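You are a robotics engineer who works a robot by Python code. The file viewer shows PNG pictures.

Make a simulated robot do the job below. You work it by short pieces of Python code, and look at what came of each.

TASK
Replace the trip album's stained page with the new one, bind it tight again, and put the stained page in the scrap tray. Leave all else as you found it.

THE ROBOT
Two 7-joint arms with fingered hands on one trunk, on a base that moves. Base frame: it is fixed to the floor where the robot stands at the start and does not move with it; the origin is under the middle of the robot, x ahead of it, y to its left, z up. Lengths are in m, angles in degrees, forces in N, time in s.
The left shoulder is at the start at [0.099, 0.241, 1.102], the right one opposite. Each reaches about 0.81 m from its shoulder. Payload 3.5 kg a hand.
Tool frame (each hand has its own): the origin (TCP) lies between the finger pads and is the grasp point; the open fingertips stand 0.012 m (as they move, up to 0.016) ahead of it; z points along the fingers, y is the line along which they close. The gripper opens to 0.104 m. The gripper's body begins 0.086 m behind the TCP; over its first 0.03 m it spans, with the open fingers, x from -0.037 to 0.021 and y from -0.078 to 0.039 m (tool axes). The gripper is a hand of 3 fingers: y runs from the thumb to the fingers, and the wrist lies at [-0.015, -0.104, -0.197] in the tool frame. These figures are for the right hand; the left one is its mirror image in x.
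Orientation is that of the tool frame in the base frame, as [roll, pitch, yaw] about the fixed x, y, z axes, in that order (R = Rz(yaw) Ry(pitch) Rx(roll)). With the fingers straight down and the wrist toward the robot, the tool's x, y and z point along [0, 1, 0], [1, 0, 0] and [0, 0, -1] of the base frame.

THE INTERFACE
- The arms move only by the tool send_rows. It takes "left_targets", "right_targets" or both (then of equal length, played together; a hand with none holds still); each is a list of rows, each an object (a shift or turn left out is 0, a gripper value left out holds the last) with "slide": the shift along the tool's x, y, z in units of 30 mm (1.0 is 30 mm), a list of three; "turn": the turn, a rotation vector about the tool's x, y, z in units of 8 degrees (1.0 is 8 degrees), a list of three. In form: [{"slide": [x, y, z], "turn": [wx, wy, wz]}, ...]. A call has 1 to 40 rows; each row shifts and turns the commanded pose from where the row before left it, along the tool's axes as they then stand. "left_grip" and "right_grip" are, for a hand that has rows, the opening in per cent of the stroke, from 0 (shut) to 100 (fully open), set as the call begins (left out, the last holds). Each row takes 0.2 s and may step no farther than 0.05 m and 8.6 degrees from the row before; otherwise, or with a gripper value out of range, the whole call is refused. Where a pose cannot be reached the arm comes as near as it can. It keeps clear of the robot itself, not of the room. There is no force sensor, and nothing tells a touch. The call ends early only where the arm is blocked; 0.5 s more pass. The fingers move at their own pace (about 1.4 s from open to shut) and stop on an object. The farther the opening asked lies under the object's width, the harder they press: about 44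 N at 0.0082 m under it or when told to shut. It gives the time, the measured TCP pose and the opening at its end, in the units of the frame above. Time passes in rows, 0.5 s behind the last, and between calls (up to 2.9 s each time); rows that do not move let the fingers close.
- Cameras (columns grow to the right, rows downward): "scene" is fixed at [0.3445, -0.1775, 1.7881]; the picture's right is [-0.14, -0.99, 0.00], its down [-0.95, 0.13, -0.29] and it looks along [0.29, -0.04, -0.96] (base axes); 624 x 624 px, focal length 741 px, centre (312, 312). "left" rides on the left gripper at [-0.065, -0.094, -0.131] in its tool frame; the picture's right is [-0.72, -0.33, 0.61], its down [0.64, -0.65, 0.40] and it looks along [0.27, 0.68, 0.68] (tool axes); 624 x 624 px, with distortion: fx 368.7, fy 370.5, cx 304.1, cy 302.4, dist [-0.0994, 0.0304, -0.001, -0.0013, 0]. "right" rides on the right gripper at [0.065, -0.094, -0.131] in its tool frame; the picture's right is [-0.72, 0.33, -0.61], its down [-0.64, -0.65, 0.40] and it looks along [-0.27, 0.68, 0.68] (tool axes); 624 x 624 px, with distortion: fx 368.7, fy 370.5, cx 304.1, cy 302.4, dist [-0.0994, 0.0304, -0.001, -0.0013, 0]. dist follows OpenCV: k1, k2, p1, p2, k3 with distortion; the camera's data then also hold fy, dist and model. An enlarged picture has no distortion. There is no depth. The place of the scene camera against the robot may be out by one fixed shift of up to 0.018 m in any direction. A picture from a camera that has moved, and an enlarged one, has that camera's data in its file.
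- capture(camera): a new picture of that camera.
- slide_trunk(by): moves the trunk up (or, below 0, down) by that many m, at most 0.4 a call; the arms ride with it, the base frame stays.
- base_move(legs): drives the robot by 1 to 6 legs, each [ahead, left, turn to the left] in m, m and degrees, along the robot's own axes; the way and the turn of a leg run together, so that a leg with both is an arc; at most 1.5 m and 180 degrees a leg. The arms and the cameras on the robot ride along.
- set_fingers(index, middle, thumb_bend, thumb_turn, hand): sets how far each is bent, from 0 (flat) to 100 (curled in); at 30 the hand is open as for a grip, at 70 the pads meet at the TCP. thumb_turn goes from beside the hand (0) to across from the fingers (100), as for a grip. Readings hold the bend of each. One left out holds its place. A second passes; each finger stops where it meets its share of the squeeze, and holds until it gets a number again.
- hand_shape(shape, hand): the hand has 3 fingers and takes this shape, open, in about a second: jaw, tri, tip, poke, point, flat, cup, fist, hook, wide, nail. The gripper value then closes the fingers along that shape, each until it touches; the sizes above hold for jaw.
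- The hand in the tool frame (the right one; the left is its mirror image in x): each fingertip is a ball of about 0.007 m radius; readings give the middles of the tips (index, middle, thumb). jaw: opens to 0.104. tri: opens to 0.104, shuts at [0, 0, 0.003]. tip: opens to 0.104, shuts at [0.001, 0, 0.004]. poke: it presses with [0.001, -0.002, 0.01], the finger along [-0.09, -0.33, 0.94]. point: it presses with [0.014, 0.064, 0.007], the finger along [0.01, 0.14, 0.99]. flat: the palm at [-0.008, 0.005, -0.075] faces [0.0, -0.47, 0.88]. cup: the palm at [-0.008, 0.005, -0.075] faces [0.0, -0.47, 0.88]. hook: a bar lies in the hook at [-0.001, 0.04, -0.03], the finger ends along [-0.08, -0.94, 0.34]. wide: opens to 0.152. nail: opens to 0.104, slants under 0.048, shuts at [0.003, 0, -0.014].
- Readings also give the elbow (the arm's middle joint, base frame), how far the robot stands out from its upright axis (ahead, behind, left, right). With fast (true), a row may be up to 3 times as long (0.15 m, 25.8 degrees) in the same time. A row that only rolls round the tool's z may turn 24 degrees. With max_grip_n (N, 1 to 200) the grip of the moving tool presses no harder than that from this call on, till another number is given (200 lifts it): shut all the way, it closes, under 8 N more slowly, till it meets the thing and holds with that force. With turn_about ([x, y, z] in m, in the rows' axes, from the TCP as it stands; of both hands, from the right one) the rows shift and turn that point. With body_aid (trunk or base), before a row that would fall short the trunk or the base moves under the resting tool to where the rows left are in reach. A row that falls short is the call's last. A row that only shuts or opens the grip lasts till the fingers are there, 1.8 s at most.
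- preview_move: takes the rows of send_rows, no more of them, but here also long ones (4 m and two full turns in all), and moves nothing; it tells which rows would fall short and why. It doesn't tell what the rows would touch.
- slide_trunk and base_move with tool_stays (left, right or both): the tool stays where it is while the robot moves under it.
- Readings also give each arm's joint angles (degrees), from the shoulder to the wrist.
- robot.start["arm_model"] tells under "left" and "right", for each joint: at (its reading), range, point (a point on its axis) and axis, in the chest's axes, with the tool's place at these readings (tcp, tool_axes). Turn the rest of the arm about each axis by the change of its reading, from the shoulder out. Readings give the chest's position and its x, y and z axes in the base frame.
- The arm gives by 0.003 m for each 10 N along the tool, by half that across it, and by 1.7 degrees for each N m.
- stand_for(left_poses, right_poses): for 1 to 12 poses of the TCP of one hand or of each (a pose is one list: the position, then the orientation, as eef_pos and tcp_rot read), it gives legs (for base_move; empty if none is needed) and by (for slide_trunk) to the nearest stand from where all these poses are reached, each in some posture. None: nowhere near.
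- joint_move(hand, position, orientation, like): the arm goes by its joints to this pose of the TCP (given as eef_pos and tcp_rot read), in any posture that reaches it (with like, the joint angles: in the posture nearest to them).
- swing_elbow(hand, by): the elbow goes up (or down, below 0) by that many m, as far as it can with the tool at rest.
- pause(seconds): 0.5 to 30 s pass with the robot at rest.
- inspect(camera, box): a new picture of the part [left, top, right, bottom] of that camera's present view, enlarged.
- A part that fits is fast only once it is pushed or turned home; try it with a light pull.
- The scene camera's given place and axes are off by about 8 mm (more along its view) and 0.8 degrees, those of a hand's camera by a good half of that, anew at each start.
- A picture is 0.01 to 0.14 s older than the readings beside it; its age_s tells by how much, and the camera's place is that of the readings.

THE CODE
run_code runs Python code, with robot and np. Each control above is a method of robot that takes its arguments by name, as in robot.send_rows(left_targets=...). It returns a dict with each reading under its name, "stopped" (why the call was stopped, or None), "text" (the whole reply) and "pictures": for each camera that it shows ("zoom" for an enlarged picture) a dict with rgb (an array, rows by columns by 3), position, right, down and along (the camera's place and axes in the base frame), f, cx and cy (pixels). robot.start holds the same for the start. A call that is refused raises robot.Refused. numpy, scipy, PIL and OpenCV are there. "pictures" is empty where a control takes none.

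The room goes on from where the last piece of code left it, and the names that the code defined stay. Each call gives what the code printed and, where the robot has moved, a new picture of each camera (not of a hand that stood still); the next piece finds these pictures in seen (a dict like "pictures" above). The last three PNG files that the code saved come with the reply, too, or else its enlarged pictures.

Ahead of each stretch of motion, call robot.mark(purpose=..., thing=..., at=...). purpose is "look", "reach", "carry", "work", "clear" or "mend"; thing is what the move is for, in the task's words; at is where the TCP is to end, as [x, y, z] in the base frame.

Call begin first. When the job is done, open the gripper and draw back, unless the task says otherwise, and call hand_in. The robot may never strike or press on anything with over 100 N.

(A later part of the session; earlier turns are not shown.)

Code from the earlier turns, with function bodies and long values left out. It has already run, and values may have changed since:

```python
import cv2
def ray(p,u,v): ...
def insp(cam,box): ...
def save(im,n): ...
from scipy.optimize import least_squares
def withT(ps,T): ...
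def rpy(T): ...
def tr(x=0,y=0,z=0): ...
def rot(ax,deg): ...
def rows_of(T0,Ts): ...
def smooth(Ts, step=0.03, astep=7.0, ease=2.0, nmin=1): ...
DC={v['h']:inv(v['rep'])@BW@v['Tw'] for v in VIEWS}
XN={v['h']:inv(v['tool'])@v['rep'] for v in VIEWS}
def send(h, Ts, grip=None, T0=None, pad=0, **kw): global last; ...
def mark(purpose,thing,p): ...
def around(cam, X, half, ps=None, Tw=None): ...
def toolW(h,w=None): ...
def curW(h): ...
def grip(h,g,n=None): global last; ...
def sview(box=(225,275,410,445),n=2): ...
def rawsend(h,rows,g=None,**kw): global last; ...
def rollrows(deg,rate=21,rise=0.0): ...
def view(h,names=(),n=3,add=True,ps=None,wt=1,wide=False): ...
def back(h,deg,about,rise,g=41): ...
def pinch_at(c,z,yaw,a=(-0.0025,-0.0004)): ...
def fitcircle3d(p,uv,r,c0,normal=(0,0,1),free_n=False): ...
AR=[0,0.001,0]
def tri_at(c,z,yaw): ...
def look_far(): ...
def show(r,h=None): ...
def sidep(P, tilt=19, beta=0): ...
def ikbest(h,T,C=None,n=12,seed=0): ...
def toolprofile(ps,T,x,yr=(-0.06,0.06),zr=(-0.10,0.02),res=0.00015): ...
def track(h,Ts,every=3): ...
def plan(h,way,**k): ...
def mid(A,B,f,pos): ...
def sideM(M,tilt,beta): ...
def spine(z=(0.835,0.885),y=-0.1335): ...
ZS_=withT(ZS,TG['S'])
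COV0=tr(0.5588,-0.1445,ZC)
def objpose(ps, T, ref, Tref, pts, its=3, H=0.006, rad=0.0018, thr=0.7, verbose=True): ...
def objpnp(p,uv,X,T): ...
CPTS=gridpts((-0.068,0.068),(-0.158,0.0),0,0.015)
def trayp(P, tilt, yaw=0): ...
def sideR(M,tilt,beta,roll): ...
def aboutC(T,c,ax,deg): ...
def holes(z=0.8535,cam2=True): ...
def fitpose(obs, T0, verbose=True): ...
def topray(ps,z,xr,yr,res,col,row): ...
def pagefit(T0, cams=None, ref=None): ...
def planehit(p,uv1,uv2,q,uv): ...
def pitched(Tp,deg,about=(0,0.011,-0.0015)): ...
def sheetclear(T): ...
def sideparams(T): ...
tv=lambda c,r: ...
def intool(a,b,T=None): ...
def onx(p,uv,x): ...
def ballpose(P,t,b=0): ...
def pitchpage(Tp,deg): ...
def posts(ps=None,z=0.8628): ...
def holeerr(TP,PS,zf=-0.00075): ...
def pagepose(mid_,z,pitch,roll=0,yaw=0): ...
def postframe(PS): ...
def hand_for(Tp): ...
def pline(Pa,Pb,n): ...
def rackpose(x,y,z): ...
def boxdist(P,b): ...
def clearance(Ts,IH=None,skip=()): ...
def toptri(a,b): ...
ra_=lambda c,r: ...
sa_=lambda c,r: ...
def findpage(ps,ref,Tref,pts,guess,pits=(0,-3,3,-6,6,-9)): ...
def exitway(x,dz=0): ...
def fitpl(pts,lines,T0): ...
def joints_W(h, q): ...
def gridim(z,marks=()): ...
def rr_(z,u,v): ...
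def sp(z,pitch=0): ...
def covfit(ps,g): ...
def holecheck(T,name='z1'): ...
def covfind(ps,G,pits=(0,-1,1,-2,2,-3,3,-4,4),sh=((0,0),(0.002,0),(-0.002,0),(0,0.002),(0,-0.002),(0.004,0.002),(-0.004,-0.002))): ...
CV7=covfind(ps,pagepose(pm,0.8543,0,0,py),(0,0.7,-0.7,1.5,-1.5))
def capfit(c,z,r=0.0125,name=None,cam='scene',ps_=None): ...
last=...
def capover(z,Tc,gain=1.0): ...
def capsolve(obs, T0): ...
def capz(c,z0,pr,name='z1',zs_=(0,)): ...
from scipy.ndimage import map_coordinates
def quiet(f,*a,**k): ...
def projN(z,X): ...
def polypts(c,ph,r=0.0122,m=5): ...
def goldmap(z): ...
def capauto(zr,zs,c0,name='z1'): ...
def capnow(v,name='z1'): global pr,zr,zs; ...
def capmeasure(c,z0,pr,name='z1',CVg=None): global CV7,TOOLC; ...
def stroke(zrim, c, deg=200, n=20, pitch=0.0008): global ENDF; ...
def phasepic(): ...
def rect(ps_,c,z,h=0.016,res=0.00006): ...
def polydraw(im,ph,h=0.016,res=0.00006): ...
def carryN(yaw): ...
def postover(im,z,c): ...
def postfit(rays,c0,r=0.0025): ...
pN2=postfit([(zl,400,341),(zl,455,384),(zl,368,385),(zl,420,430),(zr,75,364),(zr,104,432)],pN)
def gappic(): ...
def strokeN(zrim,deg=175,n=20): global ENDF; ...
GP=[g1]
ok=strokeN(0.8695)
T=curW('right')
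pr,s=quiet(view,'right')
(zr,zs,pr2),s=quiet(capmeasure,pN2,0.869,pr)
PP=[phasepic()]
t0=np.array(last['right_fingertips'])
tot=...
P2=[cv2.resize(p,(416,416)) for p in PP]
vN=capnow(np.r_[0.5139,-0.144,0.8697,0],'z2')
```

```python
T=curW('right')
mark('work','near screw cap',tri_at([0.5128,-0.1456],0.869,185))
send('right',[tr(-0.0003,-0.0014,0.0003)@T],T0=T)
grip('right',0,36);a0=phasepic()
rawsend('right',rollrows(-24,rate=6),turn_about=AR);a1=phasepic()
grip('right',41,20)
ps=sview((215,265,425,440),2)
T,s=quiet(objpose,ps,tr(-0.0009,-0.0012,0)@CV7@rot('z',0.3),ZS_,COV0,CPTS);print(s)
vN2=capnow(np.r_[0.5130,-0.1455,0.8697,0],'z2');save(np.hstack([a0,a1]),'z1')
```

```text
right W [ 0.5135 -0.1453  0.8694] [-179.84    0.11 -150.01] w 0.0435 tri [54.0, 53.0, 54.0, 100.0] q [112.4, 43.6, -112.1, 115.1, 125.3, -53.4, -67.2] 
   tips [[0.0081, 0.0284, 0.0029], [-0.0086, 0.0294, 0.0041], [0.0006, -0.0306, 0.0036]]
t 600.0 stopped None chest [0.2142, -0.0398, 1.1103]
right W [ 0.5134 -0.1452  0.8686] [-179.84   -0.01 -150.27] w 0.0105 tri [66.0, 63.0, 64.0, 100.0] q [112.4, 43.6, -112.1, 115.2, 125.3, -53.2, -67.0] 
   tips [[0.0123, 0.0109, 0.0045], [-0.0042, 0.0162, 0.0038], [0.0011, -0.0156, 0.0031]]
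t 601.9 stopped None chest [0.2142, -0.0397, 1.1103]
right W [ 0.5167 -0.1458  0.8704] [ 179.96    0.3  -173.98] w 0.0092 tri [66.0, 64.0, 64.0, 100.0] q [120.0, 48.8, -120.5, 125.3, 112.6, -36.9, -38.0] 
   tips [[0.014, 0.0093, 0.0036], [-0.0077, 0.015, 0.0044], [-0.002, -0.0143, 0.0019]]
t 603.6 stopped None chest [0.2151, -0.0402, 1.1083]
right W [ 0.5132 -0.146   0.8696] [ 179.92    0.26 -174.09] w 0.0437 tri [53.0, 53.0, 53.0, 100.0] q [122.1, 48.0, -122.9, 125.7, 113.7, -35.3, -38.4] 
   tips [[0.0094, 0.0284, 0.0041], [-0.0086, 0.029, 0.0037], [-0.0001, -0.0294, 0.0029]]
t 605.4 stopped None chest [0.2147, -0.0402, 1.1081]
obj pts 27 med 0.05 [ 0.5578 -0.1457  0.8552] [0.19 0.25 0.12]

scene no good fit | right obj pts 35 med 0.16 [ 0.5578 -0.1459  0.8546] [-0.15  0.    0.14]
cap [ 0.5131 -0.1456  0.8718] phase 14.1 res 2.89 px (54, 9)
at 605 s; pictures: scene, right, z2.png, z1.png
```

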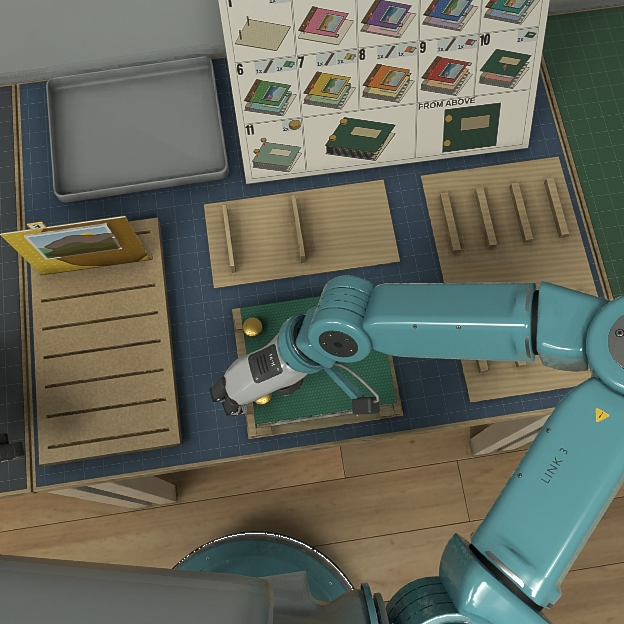

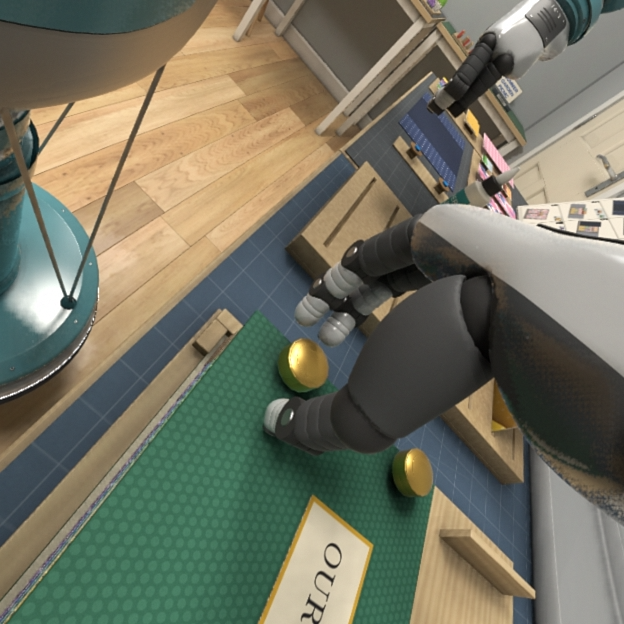

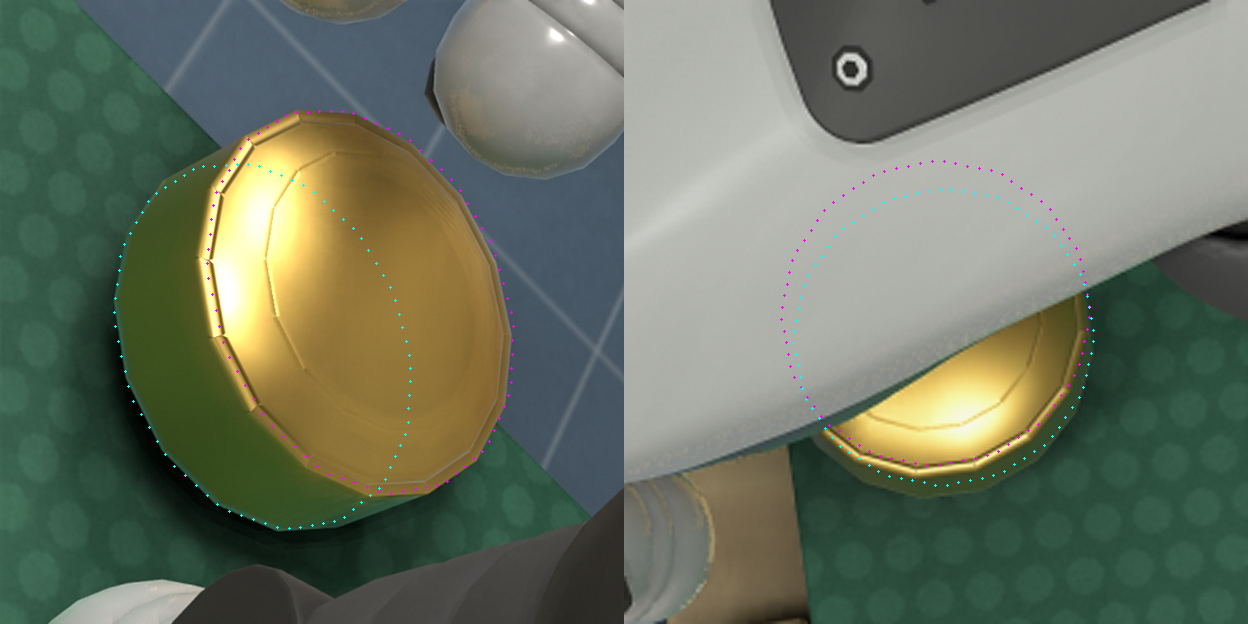

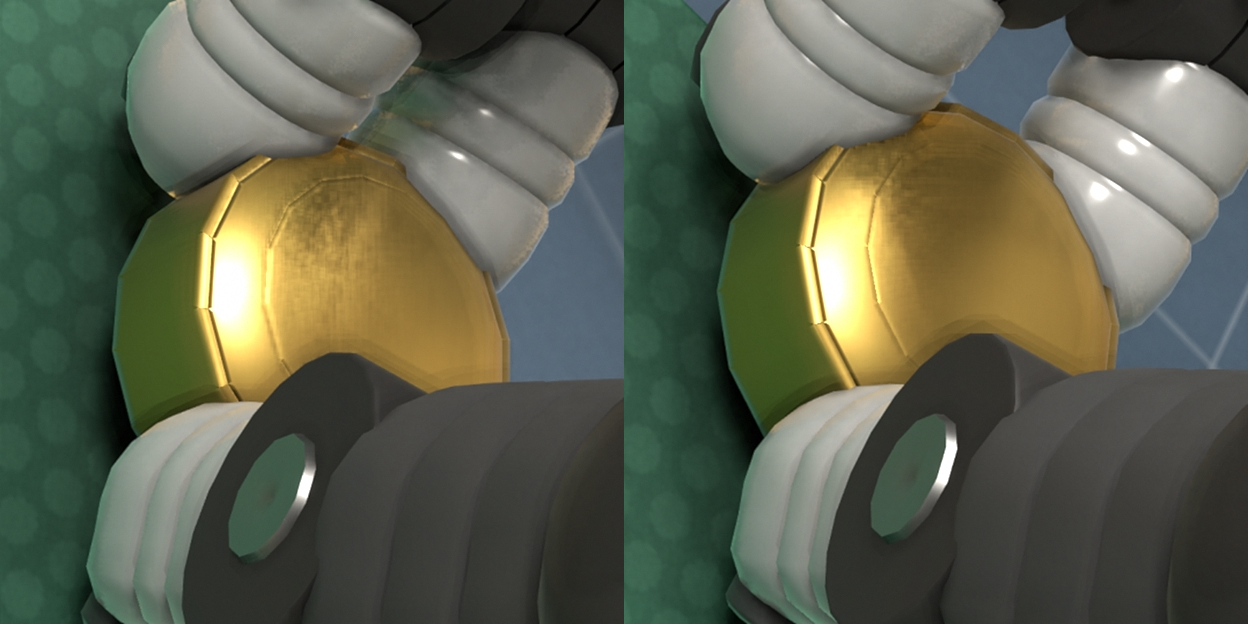

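```python
zz=insp('right',[262,320,342,400]);zz=withT(zz,XN['right']@DC['right'])   # camera in the tool frame
def phase_tool(uvs):
    def f(v):
        r=[]
        for u,w in uvs:
            o,d=ray(zz,u,w);X=o+d*(v[3]-o[2])/d[2];q=X[:2]-v[:2];a=np.degrees(np.arctan2(q[1],q[0]))
            r+= [(np.hypot(*q)-0.0120)*1e3,np.radians((a-v[2]+11.25)%22.5-11.25)*12]
        return np.r_[r,v[3]*200]
    b=min((least_squares(f,[0,0.001,p,0],x_scale=[1e-3,1e-3,3,1e-3]) for p in (0,7,15)),key=lambda s:s.cost);print(b.x.round(4),b.fun.round(2));return b.x
A0=phase_tool([(240,177),(212,237),(210,308),(232,388),(346,141),(508,341)])
A1=phase_tool([(196,180),(189,249),(199,323),(230,388),(322,104),(494,321)])
for A_,yaw in ((A0,-150.27),(A1,-173.98)): print((yaw-A_[2])%22.5)
save(np.hstack([a0,a1,zz['rgb']]),'z1')
```

```text
[ 0.0001  0.0001 12.1376 -0.0008] [ 0.2   0.02  0.14 -0.16 -0.01  0.01 -0.03 -0.21  0.16  0.32 -0.12  0.03 -0.16]
[ 0.0029 -0.0021  5.8036 -0.0036] [ 0.95 -1.03  0.14 -0.58 -0.25 -0.35 -0.77  0.08  1.47  1.09 -0.32  0.79 -0.73]
17.59242426305093
0.2163512241458534
at 605 s; pictures: z1.png
```

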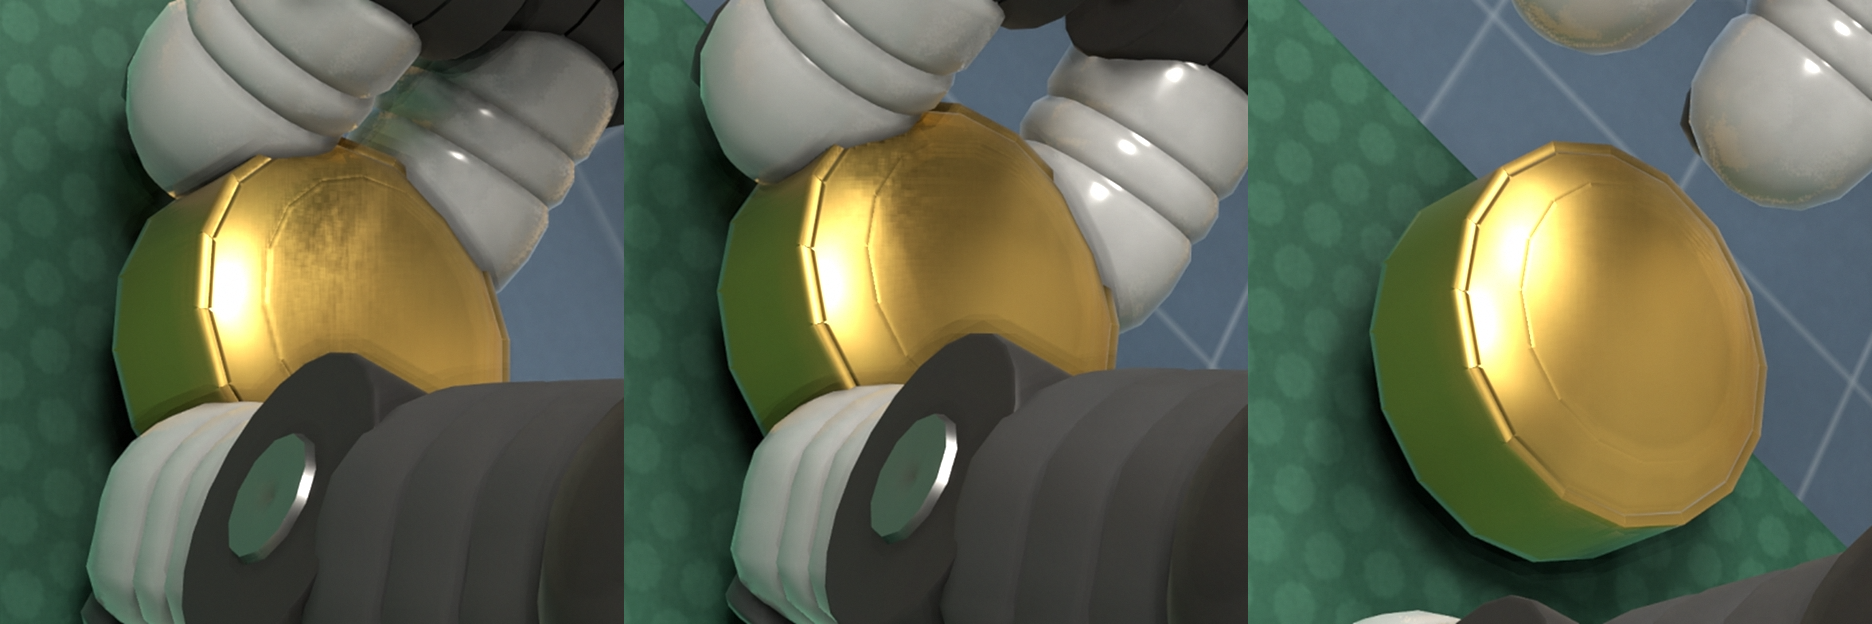

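```python
mark('work','near screw cap',tri_at([0.5128,-0.1456],0.869,153))
grip('right',0,36);a0=phasepic()
rawsend('right',rollrows(-33,rate=7),turn_about=AR);a1=phasepic()
grip('right',41,20)
vN3=capnow(np.r_[0.5130,-0.1455,0.8697,0],'z2');save(np.hstack([a0,a1]),'z1')
```

```text
right W [ 0.5167 -0.1453  0.8688] [ 179.87    0.47 -174.2 ] w 0.0131 tri [66.0, 64.0, 63.0, 100.0] q [122.0, 48.1, -122.9, 125.6, 113.7, -35.1, -38.5] 
   tips [[0.0134, 0.0112, 0.0033], [-0.0068, 0.015, 0.0033], [0.0007, -0.0154, 0.0029]]
t 607.5 stopped None chest [0.2151, -0.0402, 1.108]
right W [ 0.511  -0.1449  0.87  ] [179.7   -0.01 153.45] w 0.0127 tri [67.0, 63.0, 63.0, 100.0] q [119.0, 53.0, -120.2, 139.1, 63.5, -37.8, 32.4] 
   tips [[0.0086, 0.0111, 0.003], [-0.0116, 0.0177, 0.0041], [-0.007, -0.0133, 0.0013]]
t 609.2 stopped None chest [0.2132, -0.0399, 1.1096]
right W [ 0.5136 -0.1473  0.8689] [-179.95    0.2   152.95] w 0.043 tri [53.0, 53.0, 53.0, 100.0] q [119.1, 53.0, -120.0, 139.0, 63.4, -38.2, 33.0] 
   tips [[0.0095, 0.0293, 0.004], [-0.0093, 0.0285, 0.0044], [-0.0012, -0.0301, 0.0031]]
t 610.7 stopped None chest [0.2136, -0.0399, 1.1096]
scene no good fit | right obj pts 40 med 0.18 [ 0.5588 -0.1456  0.8545] [-0.07  0.02 -0.28]
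cap [ 0.5151 -0.1432  0.8683] phase 22.0 res 1.34 px (60, 0)
at 611 s; pictures: scene, right, z2.png, z1.png
```

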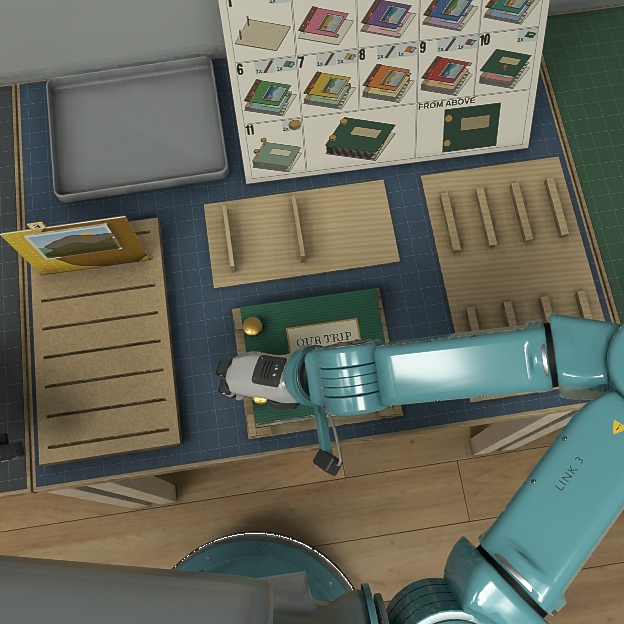

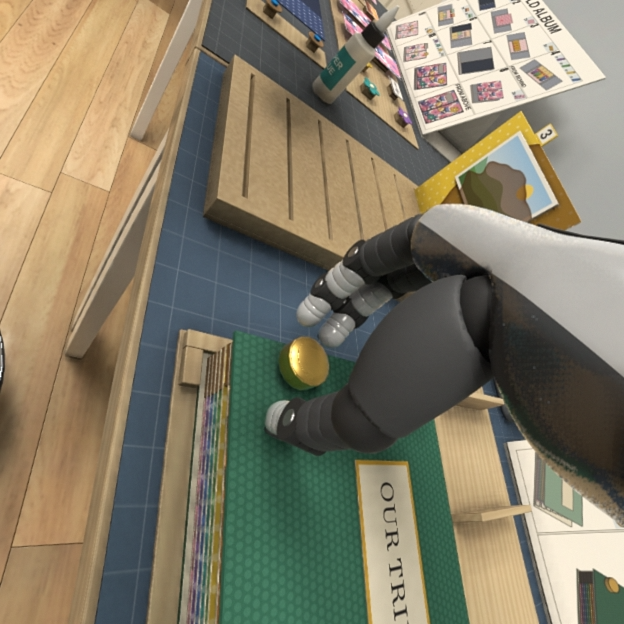

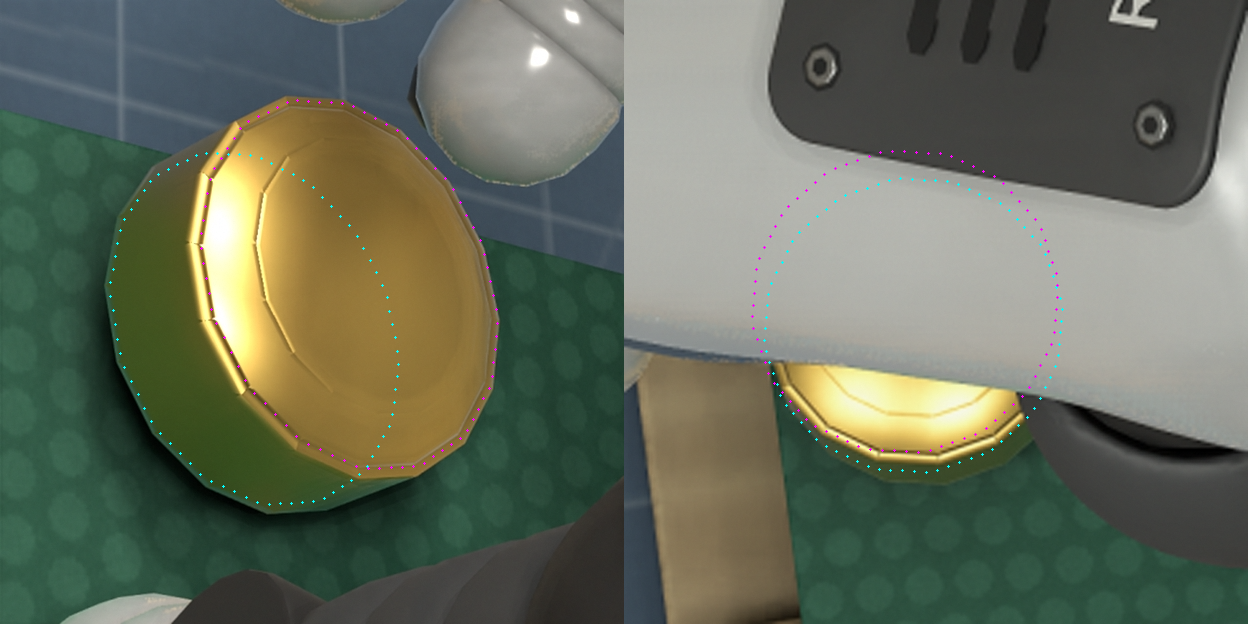

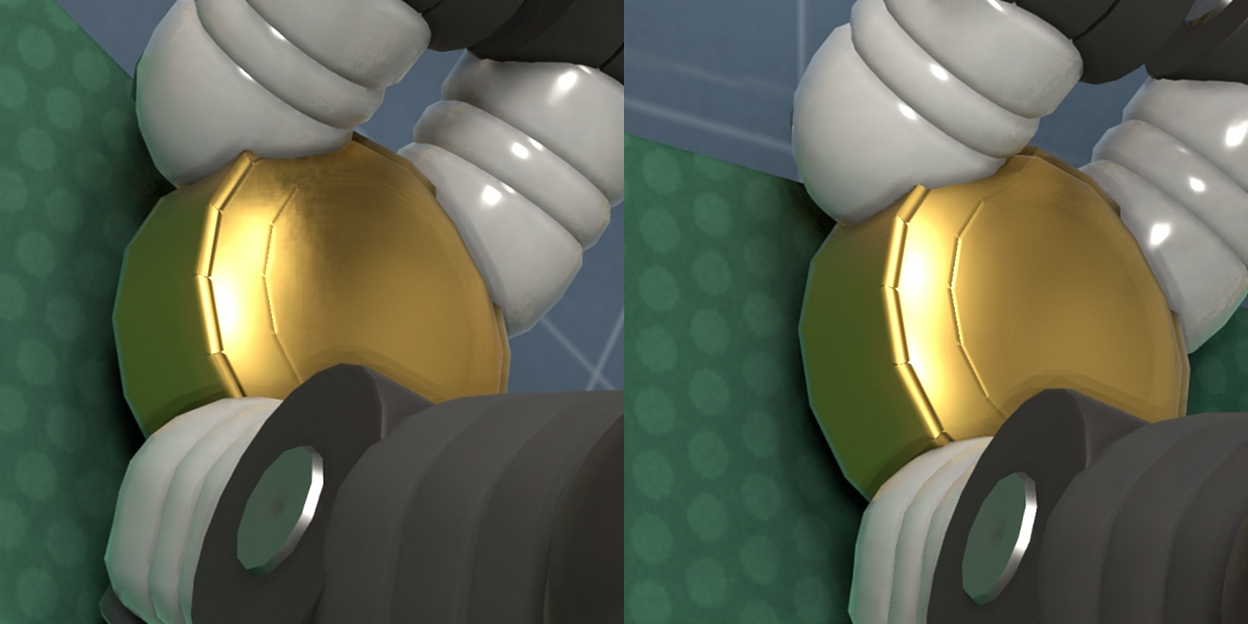

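```python
def capics(): return np.hstack([phasepic(),insp('scene',[248,384,276,412])['rgb']])
b0_=capics()
mark('work','near screw cap',tri_at([0.5135,-0.145],0.869,153))
T=curW('right');r0={'slide':[float(v) for v in T[:3,:3].T@np.r_[0.0003,0.0008,0]/0.03],'turn':[0,0,0]}
rawsend('right',[r0]+rollrows(38),turn_about=AR)
grip('right',0,36)
rawsend('right',rollrows(-38,rate=7),turn_about=AR);a1=phasepic()
grip('right',41,20)
b1_=capics()
vN4=capnow(np.r_[0.5135,-0.145,0.8697,0],'z2');save(np.vstack([b0_,b1_]),'z1')
```

```text
right W [ 0.5135 -0.1444  0.8699] [ 179.93    0.33 -169.04] w 0.044 tri [53.0, 53.0, 53.0, 100.0] q [113.5, 49.7, -112.0, 123.6, 112.7, -43.8, -42.2] 
   tips [[0.0095, 0.0293, 0.004], [-0.009, 0.0281, 0.004], [-0.0008, -0.03, 0.0029]]
t 612.0 stopped None chest [0.2147, -0.0397, 1.1072]
right W [ 0.5139 -0.1464  0.8688] [-179.96    0.17 -169.07] w 0.0164 tri [65.0, 64.0, 64.0, 100.0] q [113.5, 49.7, -112.1, 123.7, 112.5, -43.7, -41.9] 
   tips [[0.0091, 0.0137, 0.0038], [-0.0085, 0.0159, 0.0034], [0.0011, -0.0148, 0.0039]]
t 613.7 stopped None chest [0.2147, -0.04, 1.1071]
right W [ 0.511  -0.1453  0.8683] [179.7    0.34 153.27] w 0.0119 tri [69.0, 63.0, 64.0, 100.0] q [115.5, 53.8, -116.7, 139.1, 63.0, -39.9, 31.6] 
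   tips [[0.0107, 0.0106, 0.0022], [-0.0104, 0.0171, 0.0043], [-0.007, -0.0135, 0.0016]]
t 615.7 stopped None chest [0.2137, -0.039, 1.1099]
right W [ 0.5137 -0.1462  0.8686] [179.9    0.48 152.98] w 0.044 tri [53.0, 53.0, 52.0, 100.0] q [115.6, 53.7, -116.7, 138.9, 63.0, -40.2, 31.9] 
   tips [[0.0092, 0.0291, 0.0038], [-0.0087, 0.029, 0.0042], [-0.0001, -0.0288, 0.0034]]
t 617.2 stopped None chest [0.2142, -0.039, 1.1099]
scene no good fit | right obj pts 39 med 0.18 [ 0.5588 -0.1454  0.8545] [-0.06  0.03 -0.29]
cap [ 0.5153 -0.1431  0.8681] phase 22.0 res 1.38 px (60, 0)
at 617 s; pictures: scene, z2.png, z1.png
```

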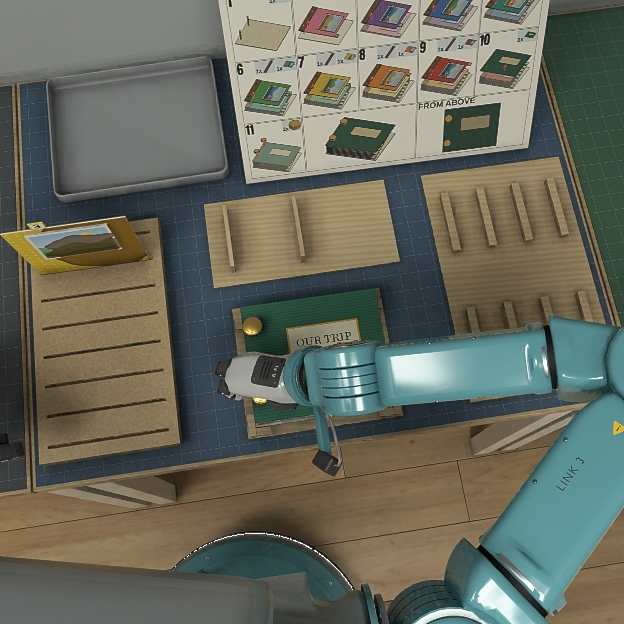

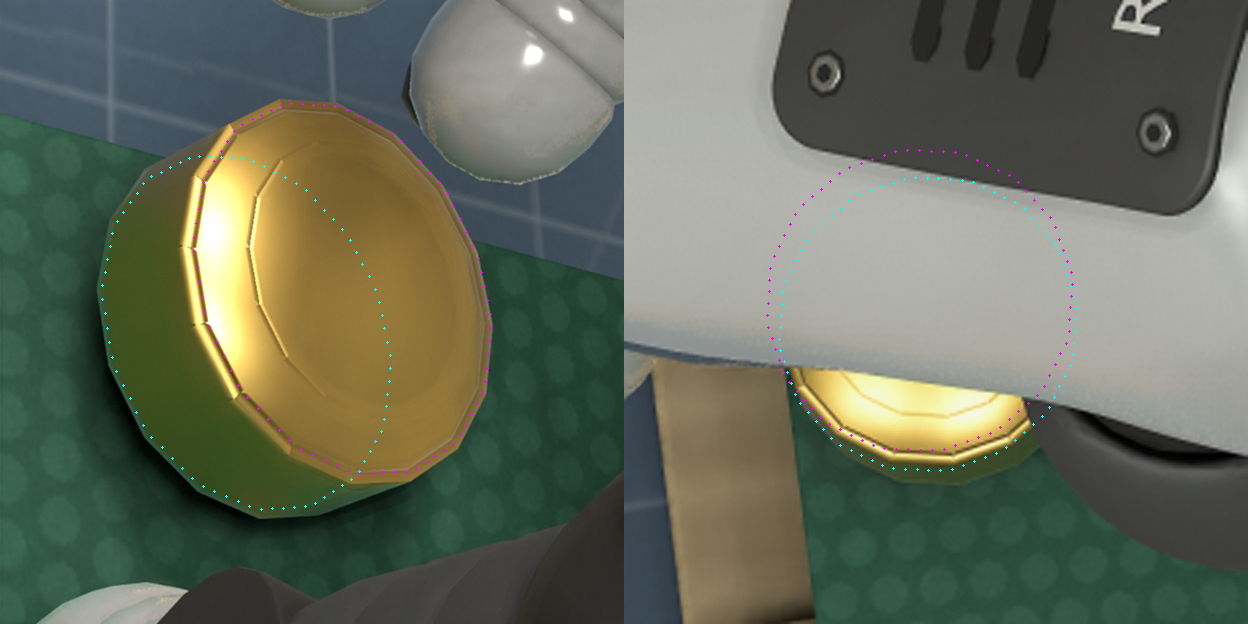

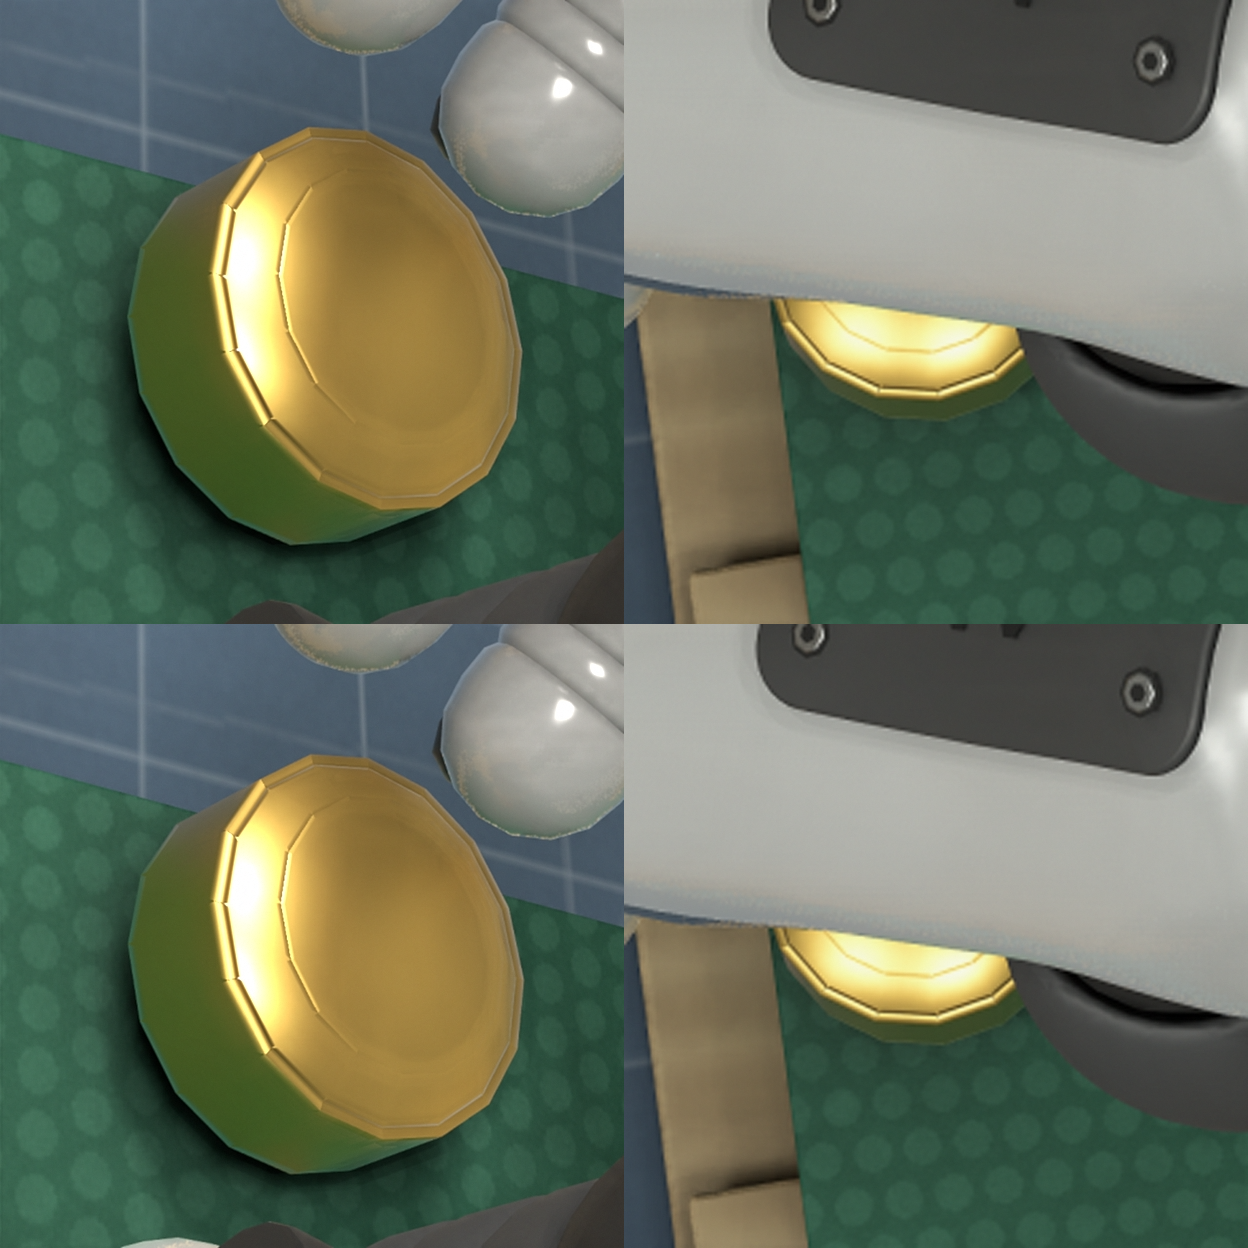

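```python
def capscene(c0,zc=0.8690,ps_=None,name=None):
    z=around('scene',np.r_[c0,zc],12) if ps_ is None else ps_
    res=0.00005;h=0.016;im=rect(z,c0,zc,h,res);m=cv2.GaussianBlur(goldmap({'rgb':im})[1],(0,0),1.0);n=h/res
    A=np.radians(np.arange(-75,76,1.5));R=np.arange(0.0105,0.0145,0.00002);pts=[]
    for a in A:
        p=map_coordinates(m,[n-R*np.cos(a)/res,n-R*np.sin(a)/res],order=1);k=np.where((p[:-1]>=0.5)&(p[1:]<0.5))[0]
        if len(k): pts.append(R[k[-1]]*np.r_[np.cos(a),np.sin(a)])
    pts=np.array(pts)
    def f(v):
        q=pts-v[:2];a=np.degrees(np.arctan2(q[:,1],q[:,0]));d=np.radians((a-v[2])%22.5-11.25)
        return (np.hypot(*q.T)*np.cos(d)-v[3])*1e3
    b=min((least_squares(f,[0,0,p,0.0121],x_scale=[1e-3,1e-3,3,1e-3],loss='soft_l1',f_scale=0.05) for p in (0,5,10,15,20)),key=lambda s:s.cost)
    print('centre',(np.array(c0)+b.x[:2]).round(5),'phase %.1f'%(b.x[2]%22.5),'apothem %.3f'%(b.x[3]*1e3),'res %.3f'%np.abs(b.fun).mean())
    if name: save(polydraw(im,b.x[2],h,res),name)
    return np.array(c0)+b.x[:2],b.x[2]%22.5
cF,phF=capscene([0.604,-0.1447],name='z1')
capscene([0.6038,-0.1445],ps_=ZS_);capscene([0.5138,-0.1445],ps_=ZS_)
```

```text
centre [ 0.6043 -0.1449] phase 6.6 apothem 12.371 res 0.024
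centre [ 0.604  -0.1446] phase 0.7 apothem 12.381 res 0.039
centre [ 0.5137 -0.1446] phase 0.4 apothem 12.421 res 0.064
at 617 s; pictures: z1.png
```

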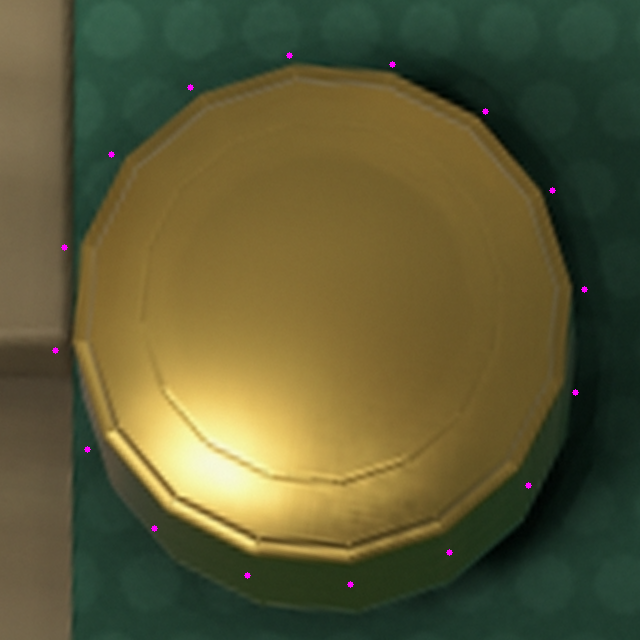

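```python
T0=curW('right');c0=(T0@np.r_[AR,1])[:2]
w=[tri_at(c0,0.884,153),tri_at(c0*0.8+cF*0.2,0.896,153),tri_at(c0*0.2+cF*0.8,0.896,153),tri_at(cF,0.884,153),tri_at(cF,0.8692,153)]
Ts=smooth([T0]+w,0.018,7,1.5);print(len(Ts))
pv=robot.preview_move(right_targets=rows_of(T0,Ts)+rollrows(-38));print(pv['text'][:30])
mark('reach','far screw cap',Ts[-1])
send('right',Ts,T0=T0)
pr=view('right');Tr=toolW('right');print((Tr@np.r_[AR,1])[:3]);save(phasepic(),'z1')
```

```text
9
every row is in reach
right fi
right W [ 0.6036 -0.1458  0.8691] [-179.94   -0.01  153.06] w 0.0435 tri [53.0, 54.0, 52.0, 100.0] q [116.2, 46.5, -116.3, 118.2, 84.7, -34.7, 9.4] 
   tips [[0.0092, 0.0291, 0.0038], [-0.0092, 0.0286, 0.0041], [-0.0001, -0.0288, 0.0034]]
t 619.4 stopped None chest [0.2144, -0.0406, 1.1088]
right pts 0 15 med 0.33 max 1.42 mrad vs guess: deg [-0.22 -0.1  -0.13] mm [-1.2  1.1  1.4]
tool by camera [ 0.6023 -0.1454  0.8701] [-179.68    0.07  153.06]
[ 0.6027 -0.1445  0.8701]
at 619 s; pictures: scene, right, z1.png
```

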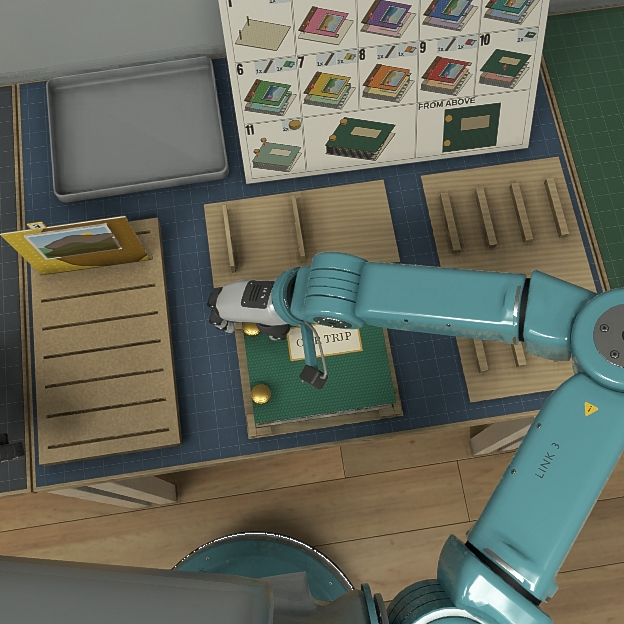

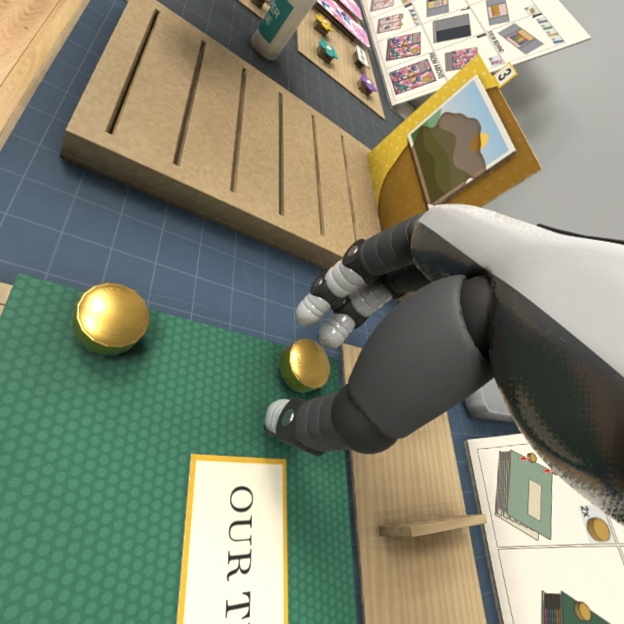

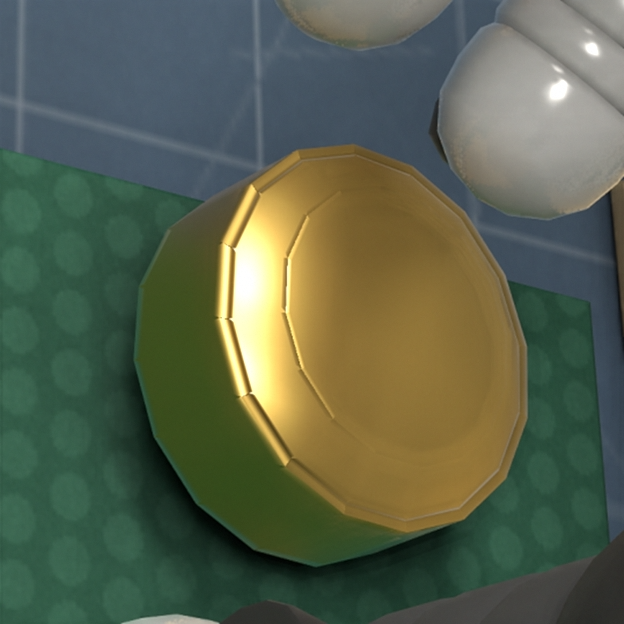

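```python
mark('work','far screw cap',tri_at(cF,0.869,115))
grip('right',0,36)
rawsend('right',rollrows(-38,rate=7),turn_about=AR)
grip('right',41,20)
vF4=capnow(np.r_[cF,0.8697,0],'z2')
capscene([0.514,-0.1445],name='z1')
```

```text
right W [ 0.6017 -0.1436  0.8689] [179.9   -0.04 153.14] w 0.0116 tri [66.0, 63.0, 63.0, 100.0] q [116.2, 46.5, -116.3, 118.4, 84.5, -34.5, 9.8] 
   tips [[0.0079, 0.0126, 0.0041], [-0.0035, 0.0156, 0.0042], [0.0002, -0.0145, 0.0029]]
t 621.4 stopped None chest [0.2144, -0.0404, 1.1088]
right W [ 0.6003 -0.1382  0.8712] [179.89  -0.7  116.21] w 0.011 tri [70.0, 63.0, 63.0, 100.0] q [112.8, 43.4, -110.7, 129.9, 49.9, -58.5, 74.0] 
   tips [[0.0047, 0.0082, 0.0026], [-0.0108, 0.0171, 0.004], [-0.012, -0.0145, 0.001]]
t 623.2 stopped None chest [0.2153, -0.038, 1.1033]
right W [ 0.6021 -0.1451  0.8689] [179.93  -0.29 115.1 ] w 0.0445 tri [53.0, 54.0, 52.0, 100.0] q [113.1, 43.6, -110.7, 129.6, 50.2, -59.3, 74.2] 
   tips [[0.0087, 0.0293, 0.0029], [-0.0099, 0.0289, 0.0035], [-0.0002, -0.0295, 0.0031]]
t 624.8 stopped None chest [0.2157, -0.0395, 1.1038]
scene no good fit | right obj pts 36 med 0.64 [ 0.5588 -0.1455  0.8543] [-0.12  0.27 -0.16]
cap [ 0.6054 -0.1441  0.8684] phase 6.8 res 1.30 px (58, 0)
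centre [ 0.5141 -0.1447] phase 21.1 apothem 12.108 res 0.058
at 625 s; pictures: scene, right, z2.png, z1.png
```

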